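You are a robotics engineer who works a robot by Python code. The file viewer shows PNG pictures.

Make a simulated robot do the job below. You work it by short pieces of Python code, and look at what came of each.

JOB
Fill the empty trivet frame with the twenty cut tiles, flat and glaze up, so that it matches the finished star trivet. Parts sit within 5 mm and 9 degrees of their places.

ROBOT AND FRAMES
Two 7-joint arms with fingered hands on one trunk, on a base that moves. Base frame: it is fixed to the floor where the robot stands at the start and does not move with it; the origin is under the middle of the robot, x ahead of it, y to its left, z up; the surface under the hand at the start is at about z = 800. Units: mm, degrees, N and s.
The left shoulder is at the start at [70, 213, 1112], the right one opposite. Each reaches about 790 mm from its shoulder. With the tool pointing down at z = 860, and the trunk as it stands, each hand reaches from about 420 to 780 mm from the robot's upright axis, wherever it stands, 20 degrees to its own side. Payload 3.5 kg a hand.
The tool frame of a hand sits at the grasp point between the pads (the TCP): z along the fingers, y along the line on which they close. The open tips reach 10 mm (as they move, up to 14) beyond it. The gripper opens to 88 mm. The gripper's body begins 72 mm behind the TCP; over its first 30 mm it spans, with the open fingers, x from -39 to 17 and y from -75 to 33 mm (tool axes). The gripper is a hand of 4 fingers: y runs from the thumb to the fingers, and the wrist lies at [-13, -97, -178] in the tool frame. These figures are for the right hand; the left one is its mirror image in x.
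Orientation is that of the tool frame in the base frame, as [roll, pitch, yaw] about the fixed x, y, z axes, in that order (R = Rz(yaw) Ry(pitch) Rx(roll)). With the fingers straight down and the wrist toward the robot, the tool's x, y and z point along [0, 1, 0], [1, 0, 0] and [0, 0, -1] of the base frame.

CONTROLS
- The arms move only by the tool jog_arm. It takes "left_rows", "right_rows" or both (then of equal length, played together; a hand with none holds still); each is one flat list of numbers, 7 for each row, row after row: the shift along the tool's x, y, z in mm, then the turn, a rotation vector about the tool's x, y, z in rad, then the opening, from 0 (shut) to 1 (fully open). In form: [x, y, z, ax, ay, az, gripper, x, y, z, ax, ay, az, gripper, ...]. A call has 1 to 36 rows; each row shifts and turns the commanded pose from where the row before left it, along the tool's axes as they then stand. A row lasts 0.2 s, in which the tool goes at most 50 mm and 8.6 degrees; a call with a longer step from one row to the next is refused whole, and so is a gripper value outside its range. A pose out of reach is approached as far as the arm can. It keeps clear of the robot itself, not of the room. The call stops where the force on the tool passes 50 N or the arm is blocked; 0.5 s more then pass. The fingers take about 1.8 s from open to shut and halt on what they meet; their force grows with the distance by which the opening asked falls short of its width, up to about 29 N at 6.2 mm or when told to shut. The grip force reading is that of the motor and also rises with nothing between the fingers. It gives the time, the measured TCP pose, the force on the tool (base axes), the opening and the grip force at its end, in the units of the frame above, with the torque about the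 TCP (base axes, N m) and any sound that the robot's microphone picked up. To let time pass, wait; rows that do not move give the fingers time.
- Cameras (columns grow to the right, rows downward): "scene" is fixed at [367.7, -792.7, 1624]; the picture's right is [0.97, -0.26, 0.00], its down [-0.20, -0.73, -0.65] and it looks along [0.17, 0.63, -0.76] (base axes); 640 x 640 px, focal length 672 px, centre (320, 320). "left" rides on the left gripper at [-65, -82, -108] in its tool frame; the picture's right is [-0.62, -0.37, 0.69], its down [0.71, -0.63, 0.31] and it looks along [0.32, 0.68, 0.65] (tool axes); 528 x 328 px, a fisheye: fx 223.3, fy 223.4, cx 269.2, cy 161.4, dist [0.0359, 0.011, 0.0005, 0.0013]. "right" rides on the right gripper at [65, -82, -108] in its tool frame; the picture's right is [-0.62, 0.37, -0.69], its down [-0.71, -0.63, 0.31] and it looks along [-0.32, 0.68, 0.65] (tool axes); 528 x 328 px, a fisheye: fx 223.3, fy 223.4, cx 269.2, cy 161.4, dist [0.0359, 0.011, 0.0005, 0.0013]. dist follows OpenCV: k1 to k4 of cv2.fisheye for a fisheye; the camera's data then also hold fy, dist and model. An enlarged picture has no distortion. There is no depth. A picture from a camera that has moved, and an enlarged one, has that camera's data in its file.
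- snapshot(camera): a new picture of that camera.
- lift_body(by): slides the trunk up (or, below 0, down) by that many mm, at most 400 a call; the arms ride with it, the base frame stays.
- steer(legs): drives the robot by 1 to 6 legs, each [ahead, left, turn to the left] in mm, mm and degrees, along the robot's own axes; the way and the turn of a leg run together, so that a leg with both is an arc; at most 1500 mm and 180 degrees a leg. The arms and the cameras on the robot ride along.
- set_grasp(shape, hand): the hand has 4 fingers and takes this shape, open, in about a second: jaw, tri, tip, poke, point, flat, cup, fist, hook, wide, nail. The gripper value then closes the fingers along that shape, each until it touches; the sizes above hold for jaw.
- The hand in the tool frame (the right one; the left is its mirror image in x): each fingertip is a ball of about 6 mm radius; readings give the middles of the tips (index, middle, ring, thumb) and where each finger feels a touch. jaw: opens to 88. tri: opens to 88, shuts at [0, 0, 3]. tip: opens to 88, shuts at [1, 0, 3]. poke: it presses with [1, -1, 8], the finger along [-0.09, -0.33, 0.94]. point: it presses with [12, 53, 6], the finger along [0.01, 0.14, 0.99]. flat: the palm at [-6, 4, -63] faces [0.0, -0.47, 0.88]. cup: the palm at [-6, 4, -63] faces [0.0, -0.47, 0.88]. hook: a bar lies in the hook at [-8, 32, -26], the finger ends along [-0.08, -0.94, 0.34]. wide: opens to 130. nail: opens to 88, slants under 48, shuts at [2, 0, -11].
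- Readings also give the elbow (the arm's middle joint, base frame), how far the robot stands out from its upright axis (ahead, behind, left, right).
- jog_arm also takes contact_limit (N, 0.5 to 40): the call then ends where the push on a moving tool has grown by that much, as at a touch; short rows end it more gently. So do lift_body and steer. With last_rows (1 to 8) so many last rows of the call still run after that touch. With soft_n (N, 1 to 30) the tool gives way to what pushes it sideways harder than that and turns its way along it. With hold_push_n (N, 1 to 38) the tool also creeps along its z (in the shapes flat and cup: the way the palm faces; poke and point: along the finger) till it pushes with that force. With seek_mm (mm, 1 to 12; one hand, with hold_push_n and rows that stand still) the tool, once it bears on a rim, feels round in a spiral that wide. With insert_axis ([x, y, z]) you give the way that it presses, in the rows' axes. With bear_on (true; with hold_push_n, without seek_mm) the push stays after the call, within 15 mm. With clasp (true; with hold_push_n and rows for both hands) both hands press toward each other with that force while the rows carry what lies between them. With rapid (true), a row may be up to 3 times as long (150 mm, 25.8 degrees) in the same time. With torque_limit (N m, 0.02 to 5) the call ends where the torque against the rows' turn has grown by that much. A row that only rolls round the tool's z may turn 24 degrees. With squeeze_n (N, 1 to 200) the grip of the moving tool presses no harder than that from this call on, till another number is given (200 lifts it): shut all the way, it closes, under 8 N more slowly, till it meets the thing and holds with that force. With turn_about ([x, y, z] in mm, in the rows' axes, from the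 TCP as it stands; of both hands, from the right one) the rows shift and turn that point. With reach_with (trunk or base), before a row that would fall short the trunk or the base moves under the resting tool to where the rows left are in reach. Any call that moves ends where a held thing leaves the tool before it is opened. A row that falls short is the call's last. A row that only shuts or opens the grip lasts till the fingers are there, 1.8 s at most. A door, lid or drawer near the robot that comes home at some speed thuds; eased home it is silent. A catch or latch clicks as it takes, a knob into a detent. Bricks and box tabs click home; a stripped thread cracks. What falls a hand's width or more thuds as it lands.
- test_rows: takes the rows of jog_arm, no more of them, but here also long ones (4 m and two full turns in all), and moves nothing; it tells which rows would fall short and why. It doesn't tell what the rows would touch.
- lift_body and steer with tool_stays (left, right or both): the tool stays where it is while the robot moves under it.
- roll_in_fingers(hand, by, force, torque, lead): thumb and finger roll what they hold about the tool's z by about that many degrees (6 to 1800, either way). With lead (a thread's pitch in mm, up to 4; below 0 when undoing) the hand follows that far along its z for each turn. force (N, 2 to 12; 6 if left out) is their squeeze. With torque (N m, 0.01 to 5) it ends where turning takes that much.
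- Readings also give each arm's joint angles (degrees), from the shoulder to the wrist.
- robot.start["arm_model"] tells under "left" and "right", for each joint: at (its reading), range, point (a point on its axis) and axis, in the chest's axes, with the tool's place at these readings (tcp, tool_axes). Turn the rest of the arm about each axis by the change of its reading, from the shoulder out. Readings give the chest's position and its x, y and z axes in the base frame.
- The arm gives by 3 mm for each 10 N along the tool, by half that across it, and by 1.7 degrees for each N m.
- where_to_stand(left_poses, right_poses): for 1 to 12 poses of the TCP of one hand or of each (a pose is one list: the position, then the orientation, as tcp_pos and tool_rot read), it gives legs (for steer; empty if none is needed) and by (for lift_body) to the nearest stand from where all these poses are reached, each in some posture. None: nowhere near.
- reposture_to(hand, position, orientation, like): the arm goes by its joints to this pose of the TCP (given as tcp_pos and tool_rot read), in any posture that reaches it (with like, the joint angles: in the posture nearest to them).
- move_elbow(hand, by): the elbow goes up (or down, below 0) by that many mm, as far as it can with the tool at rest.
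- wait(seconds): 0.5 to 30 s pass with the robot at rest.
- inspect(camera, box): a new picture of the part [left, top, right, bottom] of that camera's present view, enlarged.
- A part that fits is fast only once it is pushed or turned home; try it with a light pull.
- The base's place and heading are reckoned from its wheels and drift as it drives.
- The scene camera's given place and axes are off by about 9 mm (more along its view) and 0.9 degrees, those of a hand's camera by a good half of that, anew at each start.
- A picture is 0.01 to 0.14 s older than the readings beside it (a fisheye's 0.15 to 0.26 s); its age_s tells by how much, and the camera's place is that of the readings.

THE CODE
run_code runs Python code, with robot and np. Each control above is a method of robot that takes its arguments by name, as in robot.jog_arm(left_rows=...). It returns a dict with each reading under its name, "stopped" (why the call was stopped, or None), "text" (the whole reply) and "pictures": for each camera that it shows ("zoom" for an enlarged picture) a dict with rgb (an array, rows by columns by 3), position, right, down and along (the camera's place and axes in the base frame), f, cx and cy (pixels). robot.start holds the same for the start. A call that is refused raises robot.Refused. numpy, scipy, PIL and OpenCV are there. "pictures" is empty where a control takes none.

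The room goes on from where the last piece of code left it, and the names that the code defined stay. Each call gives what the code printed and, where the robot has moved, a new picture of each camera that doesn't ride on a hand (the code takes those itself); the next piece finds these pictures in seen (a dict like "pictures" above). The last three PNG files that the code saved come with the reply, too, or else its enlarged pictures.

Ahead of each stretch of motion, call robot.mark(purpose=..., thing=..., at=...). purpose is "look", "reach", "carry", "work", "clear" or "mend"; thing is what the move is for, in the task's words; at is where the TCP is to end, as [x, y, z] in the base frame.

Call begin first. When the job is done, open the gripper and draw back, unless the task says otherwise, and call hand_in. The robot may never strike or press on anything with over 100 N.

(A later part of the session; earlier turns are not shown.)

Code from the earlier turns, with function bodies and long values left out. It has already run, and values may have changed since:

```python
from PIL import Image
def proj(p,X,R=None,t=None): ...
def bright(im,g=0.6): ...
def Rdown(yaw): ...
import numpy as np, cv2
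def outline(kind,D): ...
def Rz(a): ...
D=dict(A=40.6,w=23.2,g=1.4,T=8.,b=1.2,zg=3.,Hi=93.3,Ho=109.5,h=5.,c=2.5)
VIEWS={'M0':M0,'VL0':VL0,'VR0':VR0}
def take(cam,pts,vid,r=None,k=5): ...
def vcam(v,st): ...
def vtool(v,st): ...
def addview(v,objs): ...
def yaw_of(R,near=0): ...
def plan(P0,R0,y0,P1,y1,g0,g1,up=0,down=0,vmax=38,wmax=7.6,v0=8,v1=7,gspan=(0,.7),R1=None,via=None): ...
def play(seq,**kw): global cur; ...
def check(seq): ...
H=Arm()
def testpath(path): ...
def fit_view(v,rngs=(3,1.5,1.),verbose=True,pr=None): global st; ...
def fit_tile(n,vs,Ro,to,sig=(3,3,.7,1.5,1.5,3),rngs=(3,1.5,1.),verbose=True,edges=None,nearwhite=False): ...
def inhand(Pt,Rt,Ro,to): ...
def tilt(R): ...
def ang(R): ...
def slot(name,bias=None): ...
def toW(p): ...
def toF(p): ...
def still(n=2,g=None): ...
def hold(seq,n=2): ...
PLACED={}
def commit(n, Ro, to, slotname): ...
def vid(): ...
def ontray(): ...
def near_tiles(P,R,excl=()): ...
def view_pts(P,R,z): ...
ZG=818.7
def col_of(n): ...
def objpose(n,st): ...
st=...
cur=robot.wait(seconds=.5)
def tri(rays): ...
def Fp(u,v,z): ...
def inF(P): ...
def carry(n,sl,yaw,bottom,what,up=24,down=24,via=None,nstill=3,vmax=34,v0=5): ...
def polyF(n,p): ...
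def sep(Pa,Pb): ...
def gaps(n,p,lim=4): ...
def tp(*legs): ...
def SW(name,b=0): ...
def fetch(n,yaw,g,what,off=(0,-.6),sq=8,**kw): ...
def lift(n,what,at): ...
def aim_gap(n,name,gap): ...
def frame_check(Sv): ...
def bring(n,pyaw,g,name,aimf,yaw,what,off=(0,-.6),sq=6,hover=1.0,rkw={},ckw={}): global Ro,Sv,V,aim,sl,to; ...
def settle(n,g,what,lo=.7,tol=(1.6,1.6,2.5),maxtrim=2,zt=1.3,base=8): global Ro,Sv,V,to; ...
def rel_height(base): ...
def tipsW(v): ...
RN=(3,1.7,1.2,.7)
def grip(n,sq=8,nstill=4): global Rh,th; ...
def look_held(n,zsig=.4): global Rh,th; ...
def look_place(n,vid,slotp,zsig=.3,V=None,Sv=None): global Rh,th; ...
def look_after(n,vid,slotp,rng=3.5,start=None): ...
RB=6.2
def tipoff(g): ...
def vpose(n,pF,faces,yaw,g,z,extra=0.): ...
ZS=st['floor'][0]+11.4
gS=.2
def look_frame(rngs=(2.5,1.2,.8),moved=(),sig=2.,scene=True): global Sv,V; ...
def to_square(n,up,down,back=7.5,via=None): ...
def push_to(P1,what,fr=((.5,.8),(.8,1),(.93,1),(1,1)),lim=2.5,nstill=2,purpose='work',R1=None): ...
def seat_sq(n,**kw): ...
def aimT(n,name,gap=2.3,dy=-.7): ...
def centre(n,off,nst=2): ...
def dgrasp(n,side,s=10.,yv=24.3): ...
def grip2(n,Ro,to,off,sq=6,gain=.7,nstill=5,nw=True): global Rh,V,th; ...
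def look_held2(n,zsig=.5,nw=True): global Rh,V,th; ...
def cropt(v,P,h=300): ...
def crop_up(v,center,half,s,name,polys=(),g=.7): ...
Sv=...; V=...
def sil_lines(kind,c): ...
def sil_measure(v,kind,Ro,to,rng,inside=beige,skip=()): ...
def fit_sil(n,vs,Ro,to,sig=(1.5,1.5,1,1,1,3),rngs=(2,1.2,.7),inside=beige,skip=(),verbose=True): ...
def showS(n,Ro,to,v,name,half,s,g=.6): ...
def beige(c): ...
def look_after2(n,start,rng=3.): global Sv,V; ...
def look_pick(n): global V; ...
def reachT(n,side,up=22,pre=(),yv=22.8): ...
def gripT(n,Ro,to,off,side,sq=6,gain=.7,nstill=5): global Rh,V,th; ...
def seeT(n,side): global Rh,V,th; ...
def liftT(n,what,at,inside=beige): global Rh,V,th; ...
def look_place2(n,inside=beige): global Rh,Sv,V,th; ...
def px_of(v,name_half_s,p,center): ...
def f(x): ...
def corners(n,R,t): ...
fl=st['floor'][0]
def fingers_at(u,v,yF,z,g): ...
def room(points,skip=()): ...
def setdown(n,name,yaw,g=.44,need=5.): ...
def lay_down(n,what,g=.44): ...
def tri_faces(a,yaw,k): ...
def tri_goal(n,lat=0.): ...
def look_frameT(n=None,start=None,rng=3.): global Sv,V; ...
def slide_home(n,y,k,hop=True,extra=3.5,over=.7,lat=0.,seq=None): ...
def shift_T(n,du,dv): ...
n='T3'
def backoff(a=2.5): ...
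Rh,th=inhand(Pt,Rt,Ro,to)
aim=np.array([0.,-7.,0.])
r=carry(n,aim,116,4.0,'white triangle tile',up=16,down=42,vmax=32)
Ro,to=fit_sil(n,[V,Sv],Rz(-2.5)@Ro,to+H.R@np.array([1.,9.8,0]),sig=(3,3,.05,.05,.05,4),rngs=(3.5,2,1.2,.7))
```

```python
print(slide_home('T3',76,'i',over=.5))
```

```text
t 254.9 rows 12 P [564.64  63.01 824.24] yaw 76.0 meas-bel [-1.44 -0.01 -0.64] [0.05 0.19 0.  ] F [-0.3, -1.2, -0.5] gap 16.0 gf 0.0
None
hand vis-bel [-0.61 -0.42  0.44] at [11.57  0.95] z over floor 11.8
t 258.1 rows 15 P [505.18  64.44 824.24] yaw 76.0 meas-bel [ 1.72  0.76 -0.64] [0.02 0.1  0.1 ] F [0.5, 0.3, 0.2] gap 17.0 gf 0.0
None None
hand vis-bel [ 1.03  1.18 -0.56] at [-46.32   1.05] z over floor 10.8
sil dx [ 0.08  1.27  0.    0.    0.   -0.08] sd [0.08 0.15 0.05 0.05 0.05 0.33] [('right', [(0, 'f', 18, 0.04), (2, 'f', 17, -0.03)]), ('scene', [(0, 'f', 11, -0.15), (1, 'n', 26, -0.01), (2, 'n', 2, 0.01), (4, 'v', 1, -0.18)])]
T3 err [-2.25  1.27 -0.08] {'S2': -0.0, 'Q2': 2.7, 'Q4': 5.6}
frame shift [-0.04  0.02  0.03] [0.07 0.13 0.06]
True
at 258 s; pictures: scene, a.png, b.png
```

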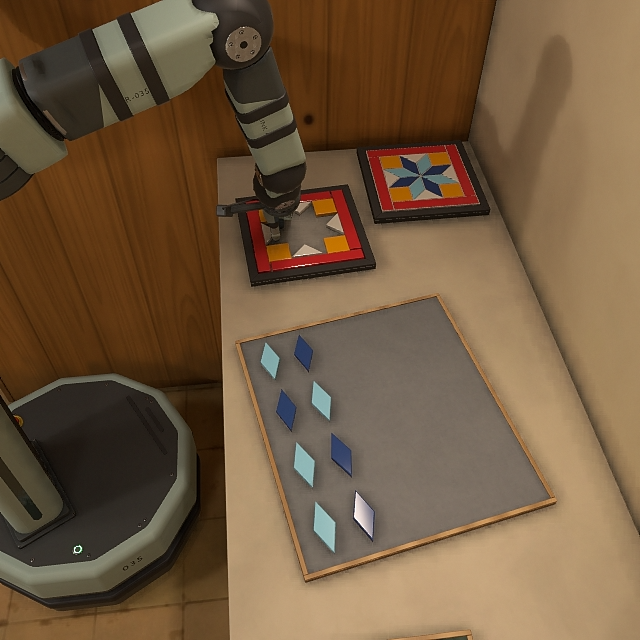

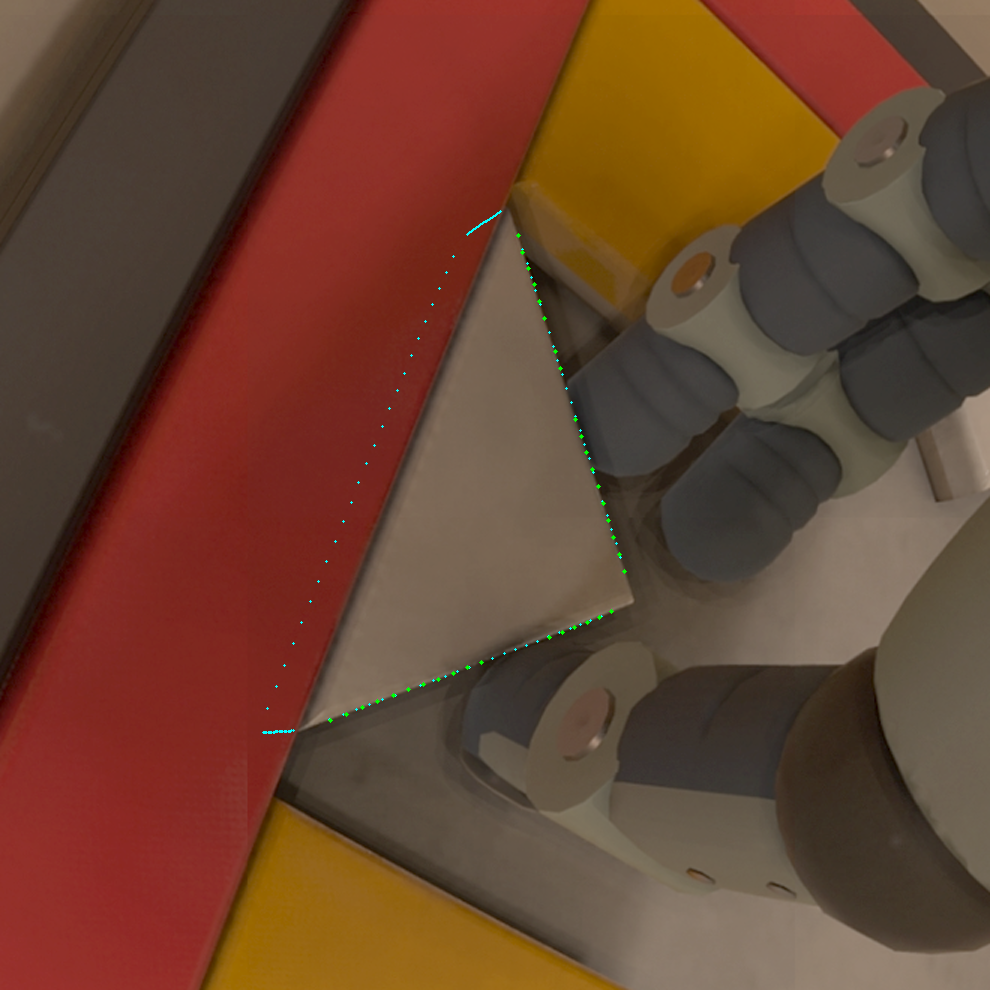

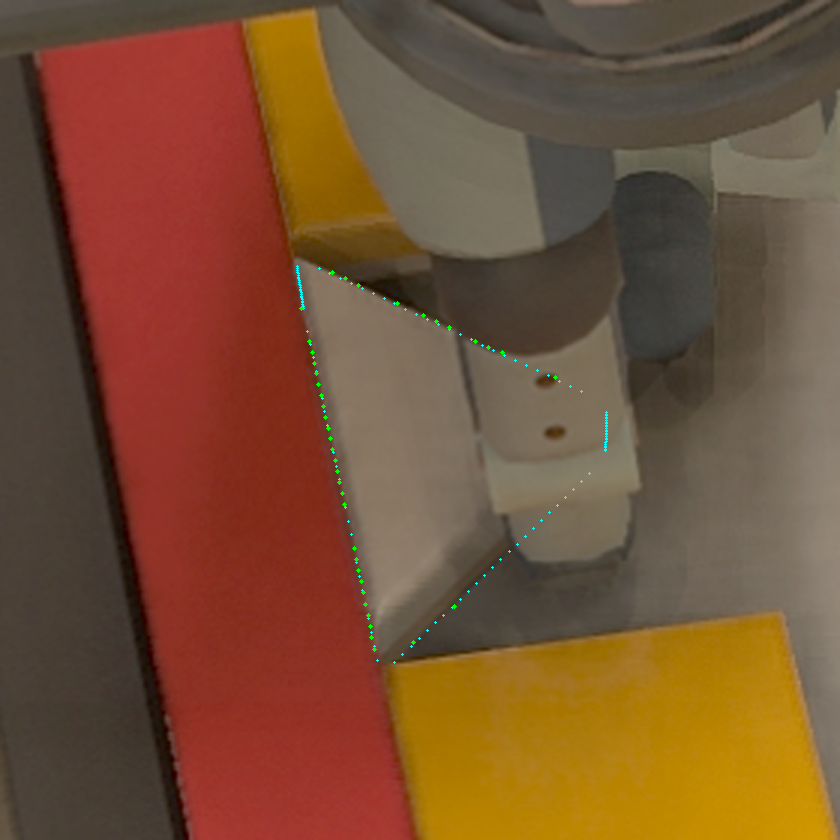

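```python
shift_T('T3',0,-1.3)
def across(Pa,y):
    c=Fp(0,0,ZS+4); P0=H.P.copy(); ya=H.y; N=max(7,int(np.ceil(abs(y-ya)/7.))+2); seq=[]
    for i in range(1,N+1):
        t=i/N; s=t*t*(3-2*t)*.6+.4*t; w=np.clip((t-.8/N)/(1-1.4/N),0,1)
        seq.append(((1-s)**3*P0+3*s*(1-s)*c+s**3*Pa,Rdown(ya+(y-ya)*w),gS))
    cl=min(room([inF(P+R@o) for o in tipoff(g).values()])-RB for P,R,g in seq[1:]); print('clearance %.1f'%cl)
    assert cl>1.2
    return hold(seq,2)
print(toF(st['T2']))
if not cur['stopped']: print(slide_home('T2',-12,'i',hop=False,seq=across,over=.5))
```

```text
t 259.1 rows 4 P [506.15  64.32 824.24] yaw 76.1 meas-bel [ 0.25 -0.62 -0.74] [0.05 0.09 0.01] F [-0.7, 0.0, -0.5] gap 17.0 gf 0.1
None None [[7.5, 14.6, 4.0], [-7.0, 14.4, 2.7], [-20.5, -6.0, -45.9], [0.4, -14.5, 2.9]]
hand vis-bel [ 0.41 -0.68 -0.45] at [-45.87  -0.91] z over floor 11.0
sil dx [ 0.   -0.73  0.    0.    0.    0.01] sd [0.08 0.15 0.05 0.05 0.05 0.35] [('right', [(0, 'f', 20, 0.02), (2, 'f', 18, -0.03)]), ('scene', [(0, 'f', 15, -0.15), (1, 'n', 25, -0.02), (2, 'n', 2, 0.25), (4, 'v', 1, -0.33)])]
T3 err [-2.22 -0.23 -0.07] {'S2': 0.0, 'Q2': 4.2, 'Q4': 4.1}
[  2.53  59.91 -90.23]
clearance 3.5
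t 263.2 rows 17 P [557.48 102.42 824.24] yaw -12.0 meas-bel [-1.58  0.18  1.46] [ 0.2  -0.04 -0.2 ] F [0.7, 0.7, 1.1] gap 17.0 gf 0.0
None
hand vis-bel [-1.48  0.89  0.7 ] at [ 1.48 41.21] z over floor 12.1
t 264.4 rows 5 P [555.3  109.44 824.24] yaw -12.0 meas-bel [-0.   -2.54 -0.34] [-0.25  0.26 -0.2 ] F [-0.7, -0.3, -0.8] gap 17.0 gf 0.0
None None
hand vis-bel [-0.07 -1.63 -0.61] at [ 0.5  45.67] z over floor 10.8
sil dx [ 0.93 -0.2   0.    0.   -0.   -0.1 ] sd [0.17 0.16 0.05 0.05 0.05 0.54] [('right', [(0, 'f', 20, -0.0), (2, 'f', 17, 0.01)])]
T2 err [ 0.94  2.17 -0.1 ] {'S4': 0.2, 'Q1': 3.6, 'Q2': 5.4}
frame shift [-0.04 -0.02  0.04] [0.07 0.11 0.06]
True
at 264 s; pictures: scene, a.png, b.png
```

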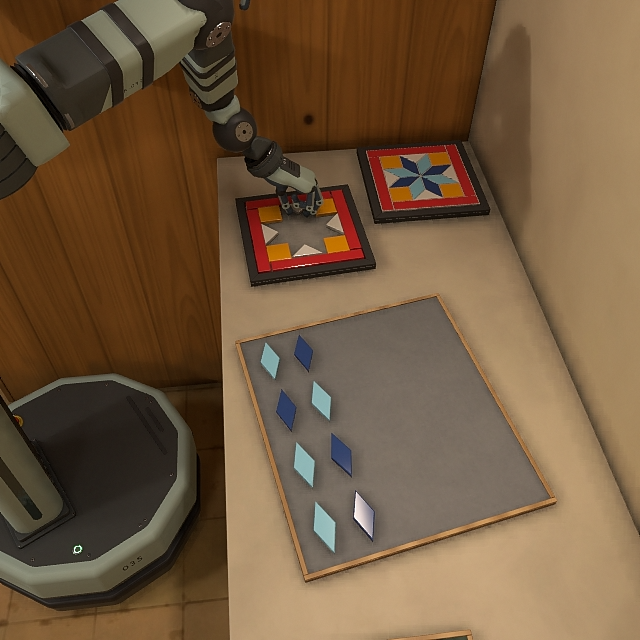

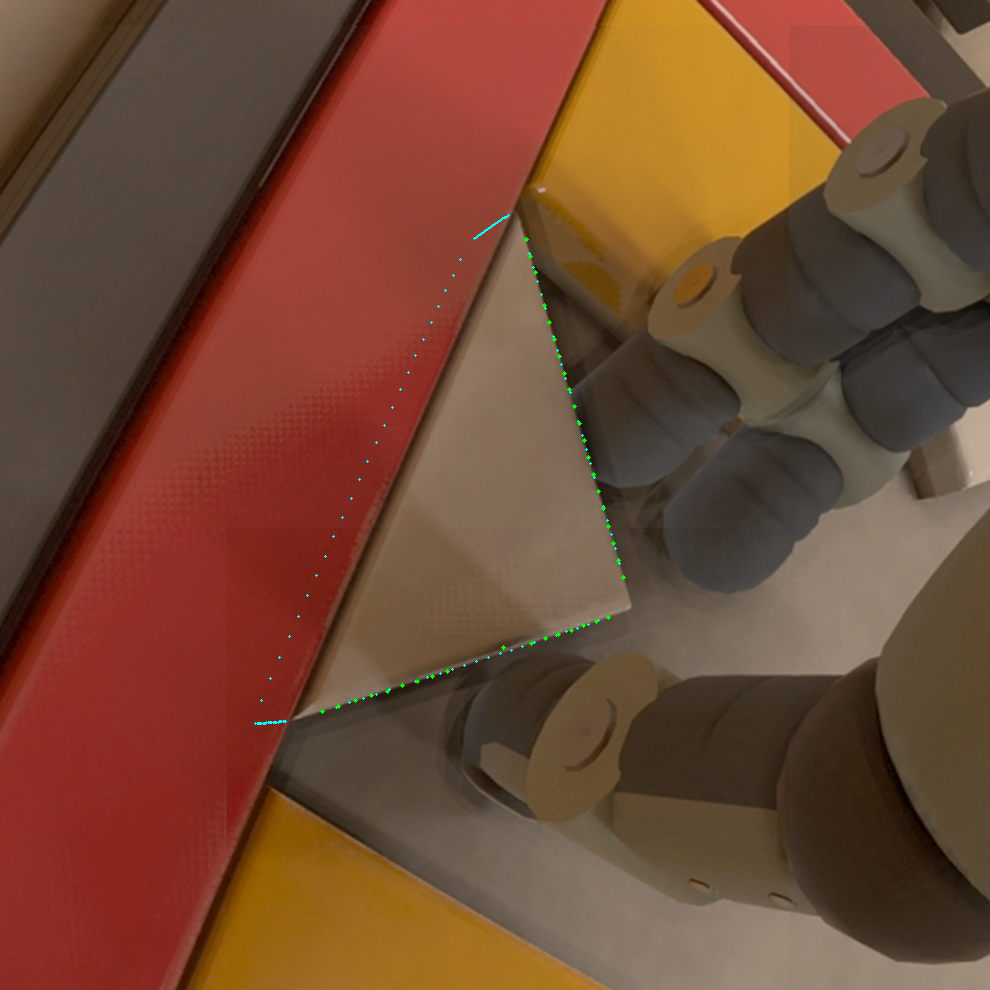

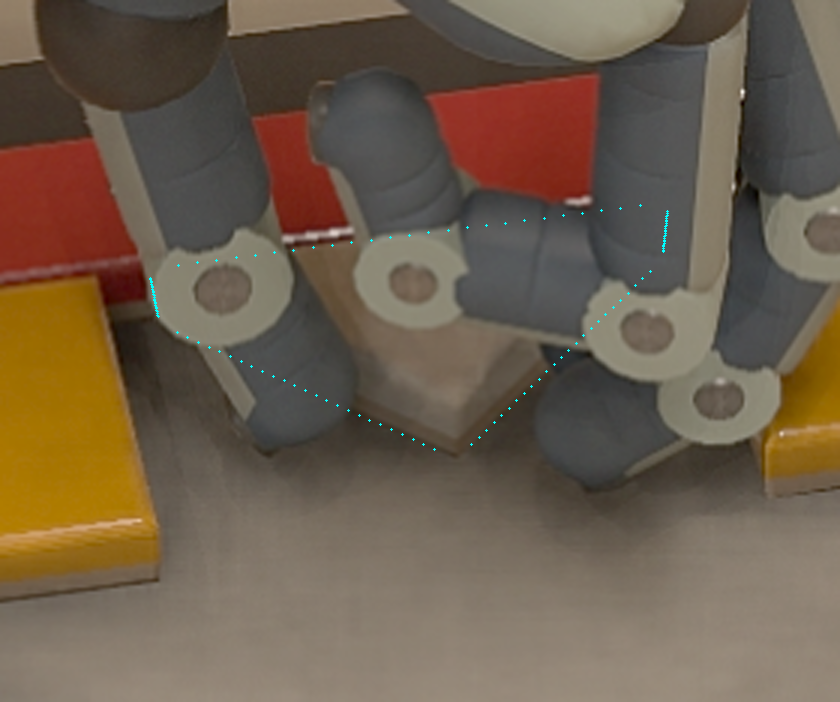

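```python
shift_T('T2',-.9,.2)
print(toF(st['T1']))
if not cur['stopped']: print(slide_home('T1',4,'m',hop=False,seq=across,over=.9))
```

```text
t 265.4 rows 4 P [554.34 108.06 824.24] yaw -12.2 meas-bel [ 0.96  1.34 -1.74] [ 0.    0.08 -0.  ] F [0.7, 0.5, 0.2] gap 17.0 gf 0.0
None None [[7.5, 14.6, 4.0], [-7.0, 14.4, 2.7], [-20.5, -6.0, -45.9], [0.4, -14.5, 2.9]]
hand vis-bel [ 0.36  0.47 -0.37] at [-0.07 46.35] z over floor 11.0
sil dx [-0.74 -0.07  0.    0.   -0.   -0.05] sd [0.17 0.15 0.05 0.05 0.05 0.55] [('right', [(0, 'f', 21, 0.01), (2, 'f', 14, 0.01)]), ('scene', [(0, 'n', 1, 0.04)])]
T2 err [-0.34  2.18 -0.15] {'S4': 0.1, 'Q1': 4.9, 'Q2': 4.1}
[ -3.59 -57.72  89.62]
clearance 3.5
t 267.4 rows 9 P [548.12  24.23 824.24] yaw 4.0 meas-bel [-0.72 -0.13 -0.94] [0.09 0.21 0.4 ] F [0.7, 0.8, -0.6] gap 17.0 gf 0.0
None
hand vis-bel [-1.03 -1.25  0.04] at [ -3.34 -39.46] z over floor 11.4
t 268.8 rows 5 P [551.21  14.49 824.24] yaw 4.0 meas-bel [ 2.99  1.21 -0.74] [ 0.01 -0.2  -0.2 ] F [-0.3, 1.0, 0.8] gap 17.3 gf 0.0
None [None, None, None, [-4.3, -12.2, 3.7]]
hand vis-bel [2.01 0.66 0.48] at [  3.18 -46.97] z over floor 11.9
sil dx [ 0.55  0.1   0.01  0.   -0.    0.18] sd [0.2  0.16 0.05 0.05 0.05 0.4 ] [('right', [(0, 'n', 6, 0.14), (1, 'f', 12, -0.06), (2, 'f', 20, 0.02), (3, 'v', 2, -0.2)]), ('scene', [(0, 'f', 5, -0.27), (2, 'f', 16, -0.02)])]
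T1 err [ 0.54 -2.13  0.18] {'S3': 0.2, 'Q3': 3.6, 'Q4': 5.0}
frame shift [-0.09 -0.98  0.03] [0.07 0.25 0.07]
True
at 269 s; pictures: scene, a.png, b.png
```

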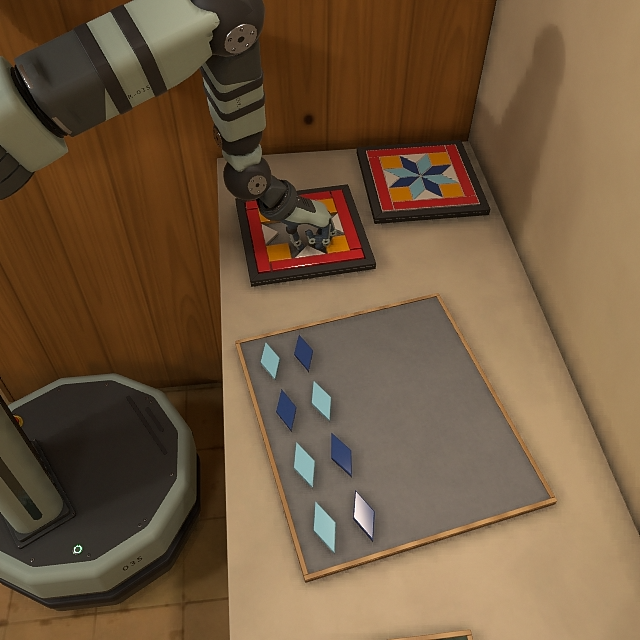

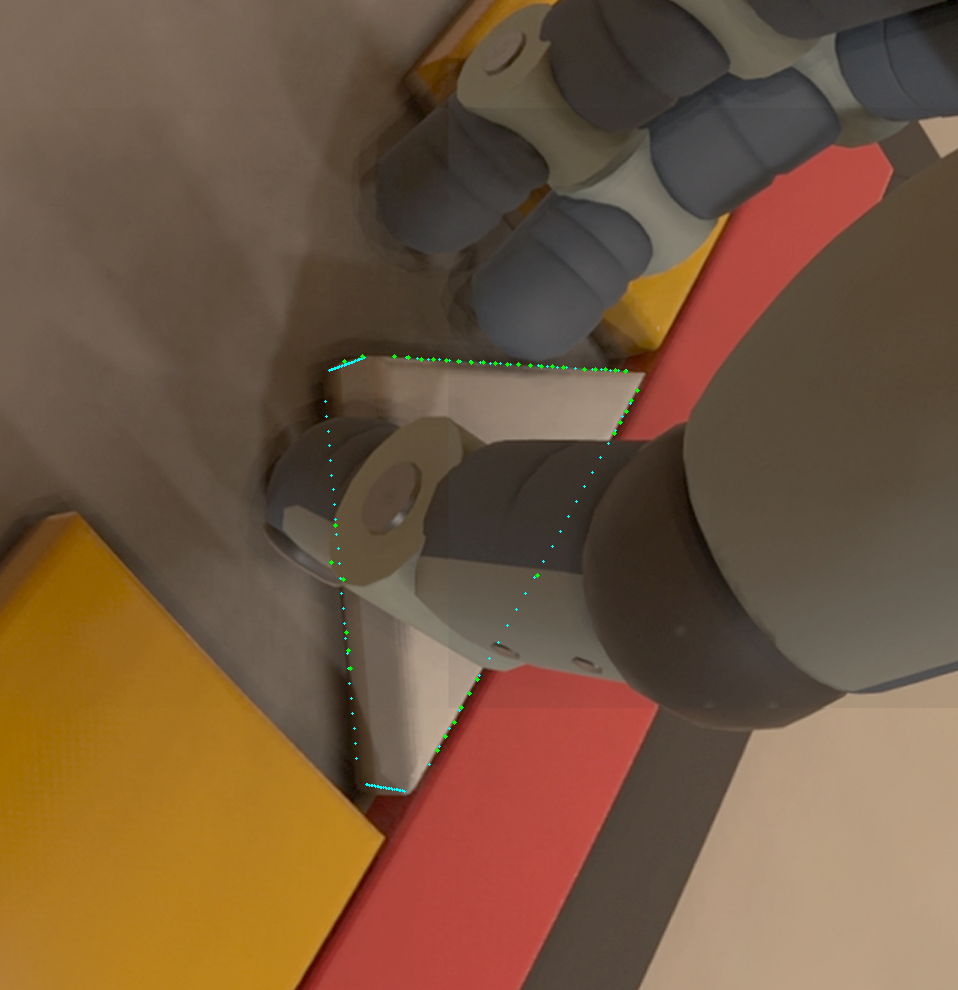

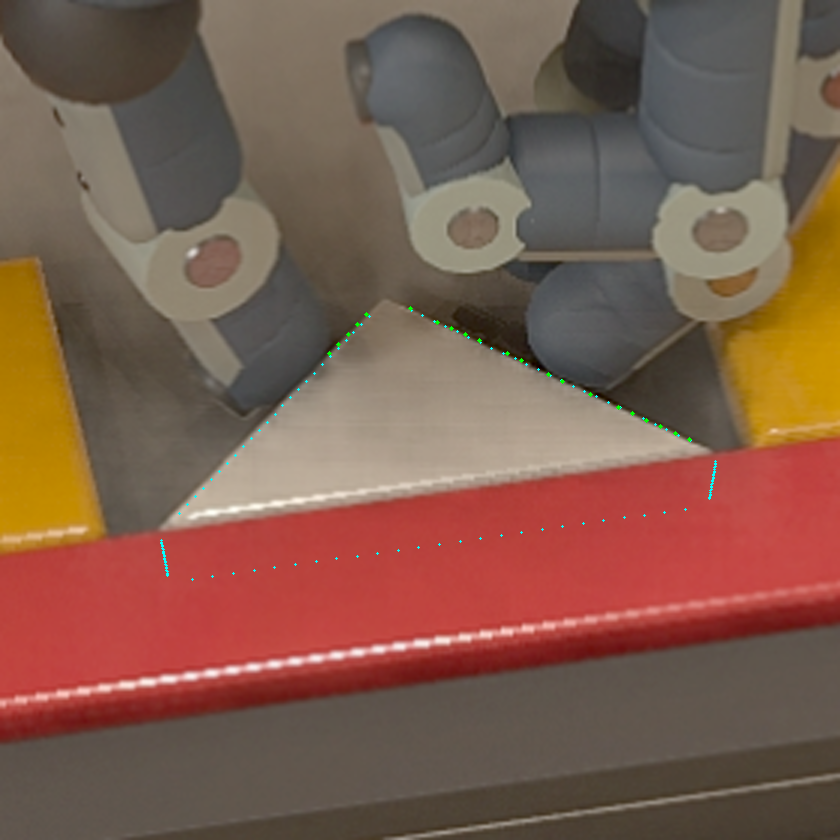

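```python
def topview(v,pose,z,half=112,s=4):
    g=np.arange(-half,half,1/s); A,B=np.meshgrid(g,g)      # up = far (+u), left = +v
    X=np.c_[-B.ravel(),-A.ravel(),np.zeros(A.size)]@Rz(pose[2]).T+np.r_[pose[:2],z]
    U=proj(v,X,*vcam(v,st)).reshape(A.shape+(2,)).astype(np.float32)
    return cv2.remap(v['rgb'],U[...,0],U[...,1],cv2.INTER_LINEAR)
mp=np.array([[a*115,b*115,0] for a in(-1,0,1) for b in(-1,0,1)])@Rz(st['model'][2]).T+np.r_[st['model'][:2],fl+4]
Mv=take('scene',mp,'S'+vid()); im=bright(topview(Mv,st['model'],fl+8),.75).copy()
for k in range(8):
    p=slot('R%d'%k,0); cv2.putText(im,'R%d'%k,(int((112-p[1])*4)-14,int((112-p[0])*4)+6),0,.7,(255,255,0),2)
Image.fromarray(im).save('a.png')
old=[v for k,v in VIEWS.items() if k[0]=='S' and v['rgb'].shape==Sv['rgb'].shape]
a=topview(old[2],st['frame'],fl+5,118).astype(float); b=topview(Sv,st['frame'],fl+5,118).astype(float); print(old[2]['id'])
Image.fromarray(np.clip(128+2*(a-b),0,255).astype(np.uint8)).save('b.png')
```

```text
S35
at 269 s; pictures: a.png, b.png
```

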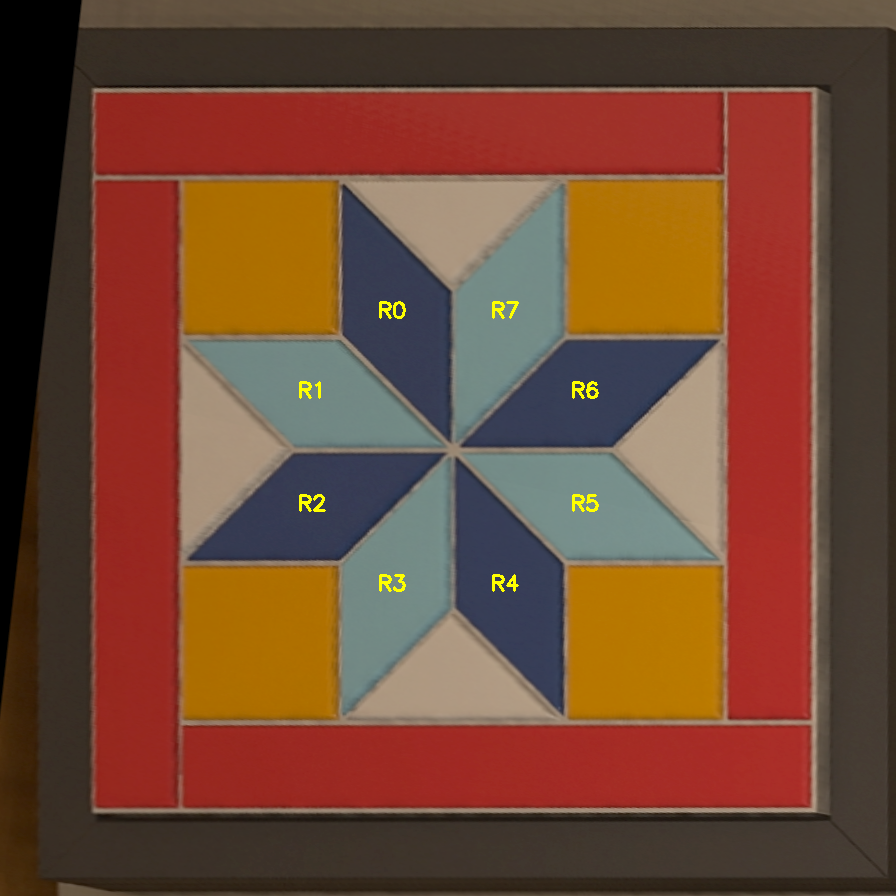

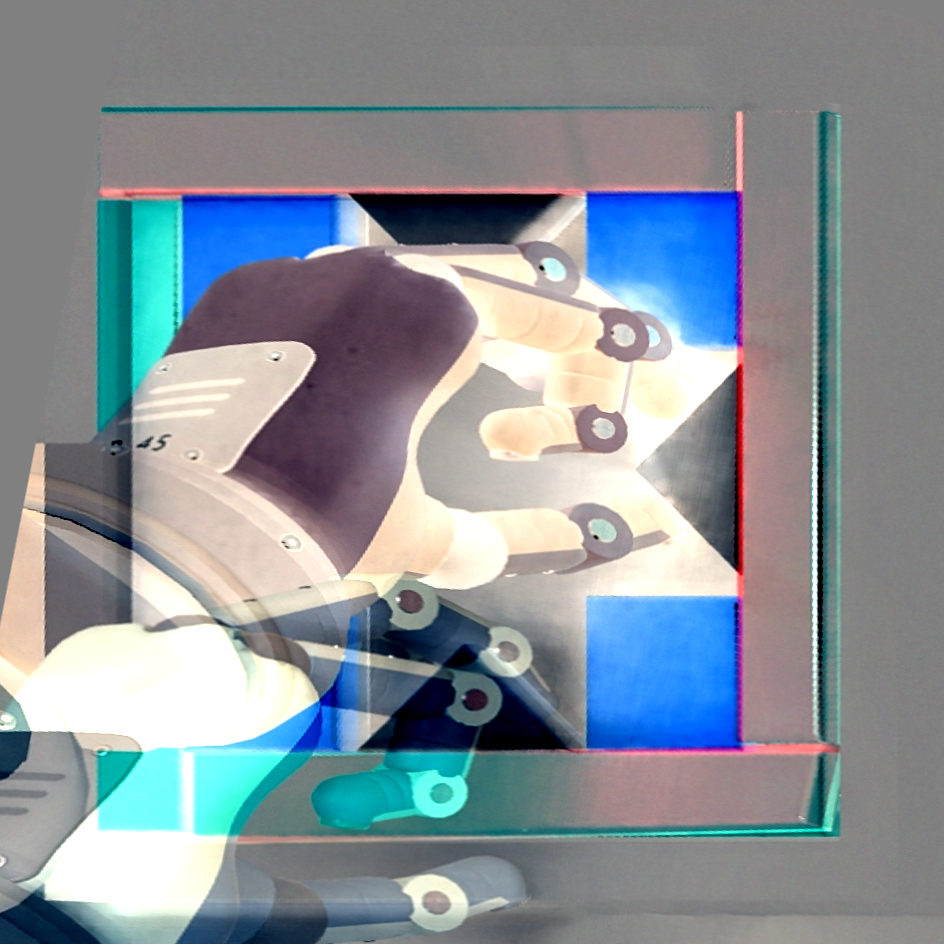

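```python
from scipy.optimize import minimize
OR=outline('R',D)
def polyR(p): return OR@Rz(p[2])[:2,:2].T+p[:2]
def layout(first=None,boost=0.):
    ks=[k for k in range(8) if 'R%d'%k not in PLACED.values()]; S0=np.array([slot('R%d'%k,0) for k in ks])
    fixed=[polyF(m,toF(st[m])) for m in PLACED]; pairs=[]
    for i in range(len(ks)):
        pairs+=[(i,P) for P in fixed if sep(polyR(S0[i]),P)<8]+[(i,j) for j in range(i) if (ks[i]-ks[j])%8 in(1,2,3,4,5,6,7)]
    def G(x):
        Ps=[polyR(p) for p in S0+x.reshape(-1,3)]
        return np.array([sep(Ps[i],Ps[j] if isinstance(j,int) else j) for i,j in pairs])
    def f(x):
        X=x.reshape(-1,3); return np.exp(-G(x)*1.6).sum()+.002*(X**2*[1,1,1.]).sum()+.3*(np.maximum(0,np.linalg.norm(X[:,:2],axis=1)-2.6)**2).sum()
    x0=np.array([np.r_[p[:2]/np.linalg.norm(p[:2])*1.3,0] for p in S0]).ravel()
    so=minimize(f,x0,method='L-BFGS-B',options=dict(eps=.02,maxiter=60)); X=so.x.reshape(-1,3)
    print('least gap %.2f'%G(so.x).min()); return {'R%d'%k:S0[i]+X[i] for i,k in enumerate(ks)}
LAY=layout()
for k,p in LAY.items(): print(k,p-slot(k,0),gaps('L1',p))
def rgrasp(n,side,t=2.4):
    """pinch across the two sides whose normal lies at axis-90+side*22.5"""
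    yaw=(st[n][2]-90+side*22.5+90)%180-90
    o=np.c_[OR,np.zeros(4)]@(Rdown(yaw).T@Rz(st[n][2])).T
    sgn=np.sign(o[o[:,1]>0,0].mean())        # the side the fingers' face leans to
    return yaw,np.array([-sgn*t,-.8])
for n in('D1','D2','D3','D4','L1','L2','L3','L4'):
    for side in(1,-1):
        yaw,off=rgrasp(n,side); G_=np.r_[st[n][:2],0]-Rdown(yaw)@np.r_[off,0]
        cl=min(-cv2.pointPolygonTest(polyF(m,st[m]).astype(np.float32),tuple(map(float,(G_+Rdown(yaw)@o)[:2])),True)-RB for m in ontray() if m!=n for o in tipoff(.44).values())
        print(n,side,'%.0f'%yaw,off,'room %.1f'%cl,tp((G_,yaw))[:110])
```

```text
least gap 1.70
R0 [0.96 0.79 0.03] {'S1': 2.3, 'Q1': 2.5, 'T4': 2.0}
R1 [ 0.61  1.16 -0.01] {'S4': 2.0, 'Q1': 3.0, 'T2': 2.5}
R2 [-0.73  0.97 -0.08] {'S4': 2.3, 'Q2': 2.8, 'T2': 2.3}
R3 [-1.06  0.55 -0.08] {'S2': 2.1, 'Q2': 2.6, 'T3': 2.6}
R4 [-0.91 -0.68 -0.03] {'S2': 2.2, 'Q4': 2.8, 'T3': 2.4}
R5 [-0.56 -1.08 -0.02] {'S3': 2.1, 'Q4': 3.0, 'T1': 2.7}
R6 [ 0.73 -0.93  0.07] {'S3': 2.2, 'Q3': 2.6, 'T1': 2.1}
R7 [ 1.07 -0.57  0.06] {'S1': 2.2, 'Q3': 2.8, 'T4': 2.2}
D1 1 21 [-2.4 -0.8] room 7.4 every row is in reach
D1 -1 -24 [ 2.4 -0.8] room 10.3 every row is in reach
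D2 1 21 [-2.4 -0.8] room 5.2 every row is in reach
D2 -1 -24 [ 2.4 -0.8] room 7.4 every row is in reach
D3 1 30 [-2.4 -0.8] room 10.3 every row is in reach
D3 -1 -15 [ 2.4 -0.8] room 7.5 every row is in reach
D4 1 24 [-2.4 -0.8] room 8.8 every row is in reach
D4 -1 -21 [ 2.4 -0.8] room 9.0 every row is in reach
L1 1 22 [-2.4 -0.8] room 5.0 every row is in reach
L1 -1 -23 [ 2.4 -0.8] room 7.3 every row is in reach
L2 1 27 [-2.4 -0.8] room 8.9 every row is in reach
L2 -1 -18 [ 2.4 -0.8] room 8.8 every row is in reach
L3 1 27 [-2.4 -0.8] room 6.9 every row is in reach
L3 -1 -18 [ 2.4 -0.8] room 5.4 every row is in reach
L4 1 28 [-2.4 -0.8] room 6.7 every row is in reach
L4 -1 -17 [ 2.4 -0.8] room 5.7 every row is in reach
at 269 s; pictures: scene
```

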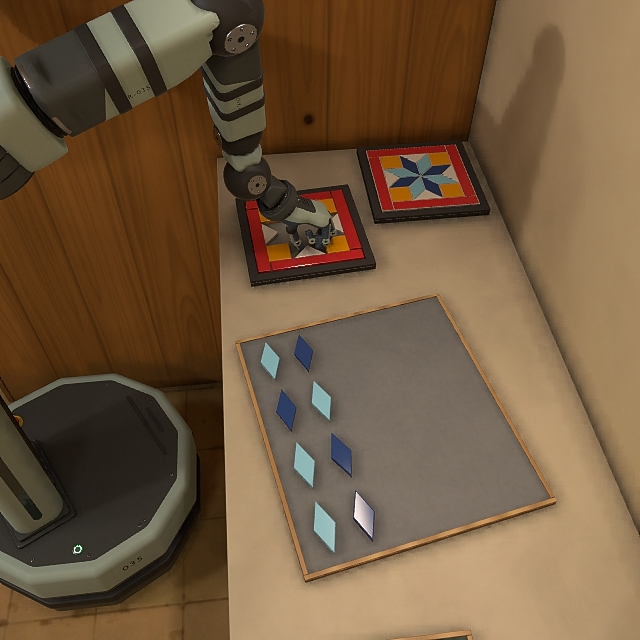

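```python
gR=.43
def reachR(n,side,what,pre=(),up=16):
    yaw,off=rgrasp(n,side); R=Rdown(yaw); G=np.r_[st[n][:2],ZG+.9]-R@np.r_[off,0]
    robot.mark(purpose='reach',thing=what,at=[float(a) for a in G])
    seq=list(pre); P0=seq[-1][0] if seq else H.P
    seq+=plan(P0,H.R,H.y,G+[0,0,14],yaw,H.g,gR,up=up,down=24,v0=7,v1=6,gspan=(.2,.7))+[(G+[0,0,dz],R,gR) for dz in(9,4.5,1.2,0,0)]
    c=check(seq)
    if 'every row' not in c: print(c); return None
    r=play(seq); print('touch',r.get('right_touch')); H.goal=(G,R,yaw)
    global V
    V=take('right',view_pts(H.P,H.R,816),'R'+vid()); addview(V,near_tiles(H.P,H.R))
    Pt,Rt=fit_view(V,rngs=(3,1.5,.8)); print('vis-bel',Pt-H.P)
    H.P,H.R=Pt,Rt; H.y=yaw_of(Rt,H.y); e=inhand(Pt,Rt,*objpose(n,st))[1]; print('tile in tool',e,'wanted',off,'z',Pt[2])
    return e,off
n='D1'; e,off=reachR(n,-1,'dark-blue rhombus tile',pre=backoff(),up=14)
Ro,to=objpose(n,st); showS(n,Ro,to,V,'a.png',400,1.3)
for m_ in('D1','L1'):
    R_,t_=objpose(m_,st)
    for a in sil_measure(V,'R',R_,t_,1.2,None)[::4]:
        p=a[3]-a[4]*max(2.5,.6/a[5]); print(m_,a[0],a[1],V['rgb'][int(p[1]),int(p[0])],end=' | ')
    print()
```

```text
t 273.3 rows 18 P [ 491.41 -203.03  819.6 ] yaw -24.0 meas-bel [-0.21  1.93  0.4 ] [-0.3  -0.19  0.29] F [0.1, -0.1, 0.3] gap 38.2 gf 0.0
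touch None
R150 123 mad 0.06 out 0.02
view R150 [ 0.1  -1.5  -1.28  0.01 -0.01 -0.02] sd [0.08 0.23 0.2  0.13 0.12 0.11] {'L1': 57, 'D1': 66}
vis-bel [ 0.51  0.02 -0.86]
tile in tool [ 2.19 -1.26  1.92] wanted [ 2.4 -0.8] z 818.738464449468
D1 0 n [75 58 45] | D1 0 n [77 59 46] | D1 0 n [71 55 43] | D1 0 n [42 30 19] | D1 0 n [33 22 12] | D1 1 f [40 40 59] | D1 1 f [39 40 60] | D1 1 f [46 46 65] | D1 1 f [44 46 67] | D1 1 f [50 51 70] | D1 2 f [43 43 58] | D1 2 f [40 37 47] | D1 2 f [41 38 47] | D1 2 f [41 38 46] | D1 2 f [31 35 50] | D1 3 f [37 36 48] | D1 3 f [46 43 54] | D1 3 f [47 45 58] | D1 3 f [50 53 72] | D1 5 v [26 26 36] | 
L1 0 n [78 86 83] | L1 0 n [77 87 86] | L1 0 n [75 88 87] | L1 0 n [79 92 89] | L1 0 n [77 88 87] | L1 0 n [80 92 90] | L1 1 f [129 150 144] | L1 1 f [124 150 146] | L1 1 f [125 154 147] | L1 1 f [128 156 152] | L1 1 f [130 158 154] | L1 2 f [129 153 145] | L1 2 f [123 145 139] | L1 2 f [119 142 136] | L1 2 f [106 126 120] | L1 2 f [101 119 113] | L1 3 n [47 44 36] | L1 3 n [43 39 30] | L1 3 n [45 42 35] | L1 3 n [49 47 39] | L1 3 n [53 48 41] | L1 4 v [ 90 112 111] | L1 5 v [55 53 46] |
at 273 s; pictures: scene, a.png
```

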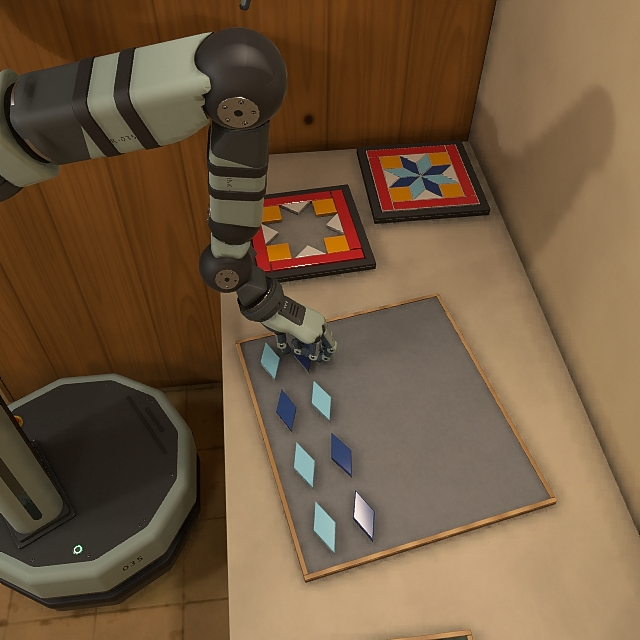

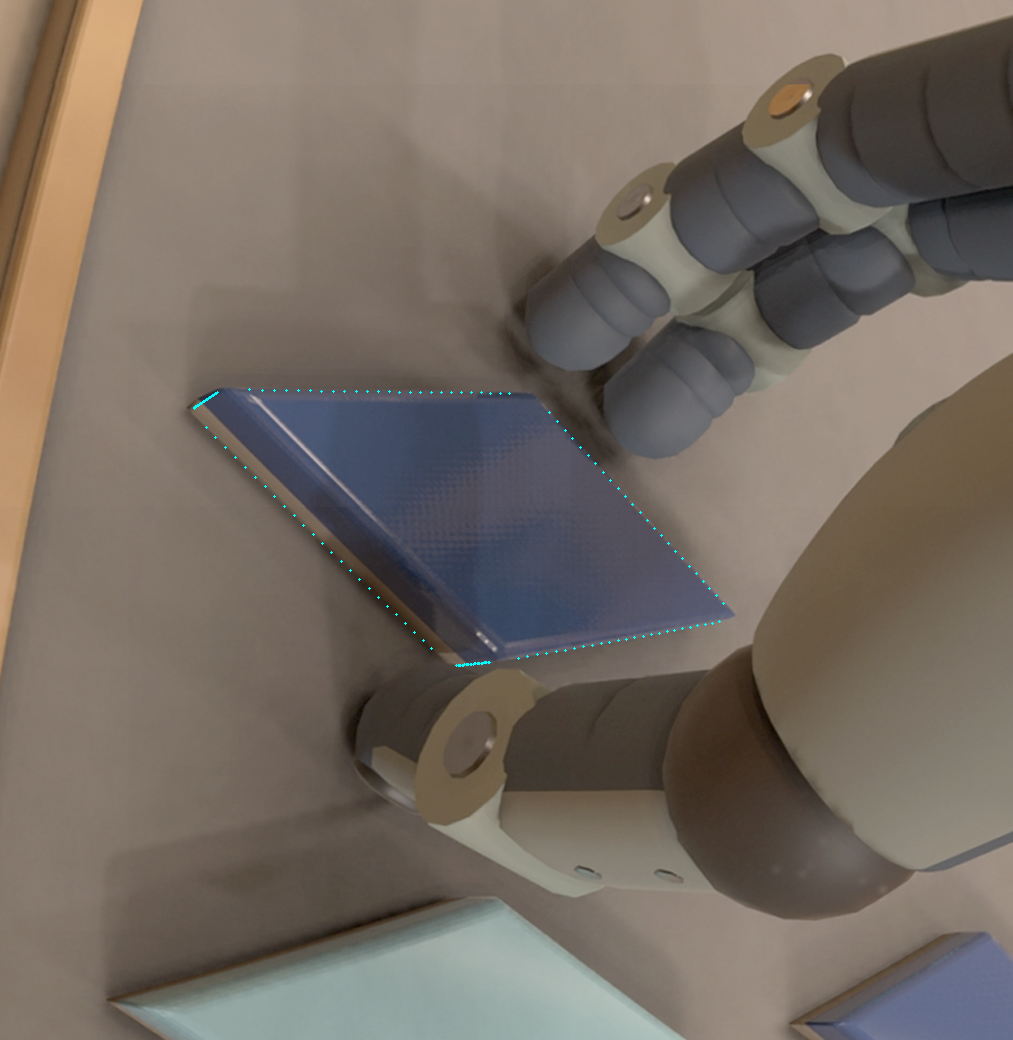

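```python
def gripR(n,off,sq=5,nstill=5,zp=817.6):
    global Rh,th,V
    G,R,yaw=H.goal; d=G[:2]-H.P[:2]; G=np.r_[H.P[:2]+d*(.7 if np.abs(d).max()>.8 else 0),min(zp,H.P[2]+.2)]
    r=play([(G,R,H.g)]+[(G,R,0.)]*nstill,squeeze_n=sq); print('tips',r['right_fingertips'],'touch',r.get('right_touch'),'Fmean',r.get('right_mean force'))
    if r['right_gripper_force']<sq*.65: r=play(still(2)); print('tips',r['right_fingertips'],'touch',r.get('right_touch'))
    V=take('right',view_pts(H.P,H.R,816),'R'+vid()); addview(V,near_tiles(H.P,H.R,[n])); V['held']=[(n,)+tuple(objpose(n,st))]
    Pt,Rt=fit_view(V,rngs=(2.5,1.2,.8),verbose=False); npt=sum(len(d) for _,_,m in V.get('obs',[]) for _,d,_ in m); print('vis-bel',Pt-H.P,'points',npt)
    Ro,to=fit_tile(n,[V],*objpose(n,st),sig=(2.5,2.5,.15 if npt>60 else .6,.5,.5,4),rngs=(5,)+RN,avoid=tipsW(V)); print('moved',to[:2]-st[n][:2],'%.2f'%(ang(Ro)-st[n][2]))
    Rh,th=inhand(Pt,Rt,Ro,to); H.thz=th[2]; print('IN HAND',th,'turn %.2f'%((ang(Ro)-yaw_of(Rt))%360)); showS(n,Ro,to,V,'b.png',400,1.1)
    tch=r.get('right_touch') or [None]*4
    return not r['stopped'] and r['right_gripper_force']>sq*.55 and th[2]<2.3 and tch[3] is not None
def liftR(n,what,at):
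    global Rh,th,V
    robot.mark(purpose='carry',thing=what,at=[float(a) for a in at])
    P0=H.P.copy(); r=play([(P0+[0,0,dz],H.R,0.) for dz in(1.2,2.2,4,8,11,11,11)]); print(r['right_fingertips'],r.get('right_touch'))
    V,Ro,to=look_held(n); H.P,H.R=vtool(V,st); H.y=yaw_of(H.R,H.y); H.thz=th[2]; showS(n,Ro,to,V,'c.png',400,1.1)
    tch=r.get('right_touch') or [None]*4
    return (not r['stopped']) and r['right_gripper_force']>2.5 and tch[3] is not None and sum(t is not None for t in tch[:2])>=1 and th[2]<2.4 and np.abs(tilt(Ro)).max()<3
what='dark-blue rhombus tile'; sl=slot('R2',0); aim=LAY['R2']+[0,0,-.5]
ok=gripR(n,off) and liftR(n,what,np.r_[toW(aim)[:2],831]); print(ok)
```

```text
t 275.6 rows 6 P [ 491.92 -203.01  817.6 ] yaw -24.0 meas-bel [-0.42  0.61  0.2 ] [ 0.31  0.19 -0.31] F [0.2, 0.4, 0.4] gap 26.5 gf 4.8
tips [[6.8, 16.6, 3.7], [-7.6, 17.7, 2.5], [-21.0, -6.5, -53.1], [0.0, -19.5, 2.2]] touch [[7.3, 12.8, 3.2], [-7.4, 12.8, 4.1], None, [-0.4, -15.0, 2.3]] Fmean [0.03, 0.22, 0.66]
vis-bel [-0.99  0.24  0.15] points 57
tile D1 dx [-1.16  0.17 -0.36  0.19  0.05 -2.29] sd [0.22 0.34 0.45 0.42 0.48 0.27] [[(0, 18, 0.02), (1, 11, 0.12), (2, 15, 0.05), (3, 23, 0.02)]]
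moved [-1.16  0.17] -2.29
IN HAND [ 2.03 -1.38  1.32] turn 110.46
t 277.1 rows 7 P [ 491.92 -203.01  828.6 ] yaw -24.0 meas-bel [-1.42 -0.79 -0.6 ] [ 0.44  0.24 -0.21] F [0.5, 1.3, -1.4] gap 25.2 gf 5.0
[[6.9, 18.0, 2.7], [-7.6, 17.7, 2.5], [-20.1, -3.9, -55.4], [0.0, -19.5, 2.2]] [[7.2, 13.2, 3.3], [-6.7, 11.9, 3.1], None, [-0.3, -14.5, 1.6]]
vis-bel [-1.48 -1.6  -0.48]
tile D1 dx [ 0.12  0.14 -0.12  1.18  0.42  0.16] sd [0.19 0.29 0.38 0.58 1.14 0.35] [[(0, 18, 0.01), (1, 11, 0.13), (2, 13, 0.01), (3, 25, 0.01)]]
IN HAND [ 2.21 -1.32  1.44] turn 110.61 tilt [1.39 0.48] clear 9.9
True
at 277 s; pictures: scene, b.png, c.png
```

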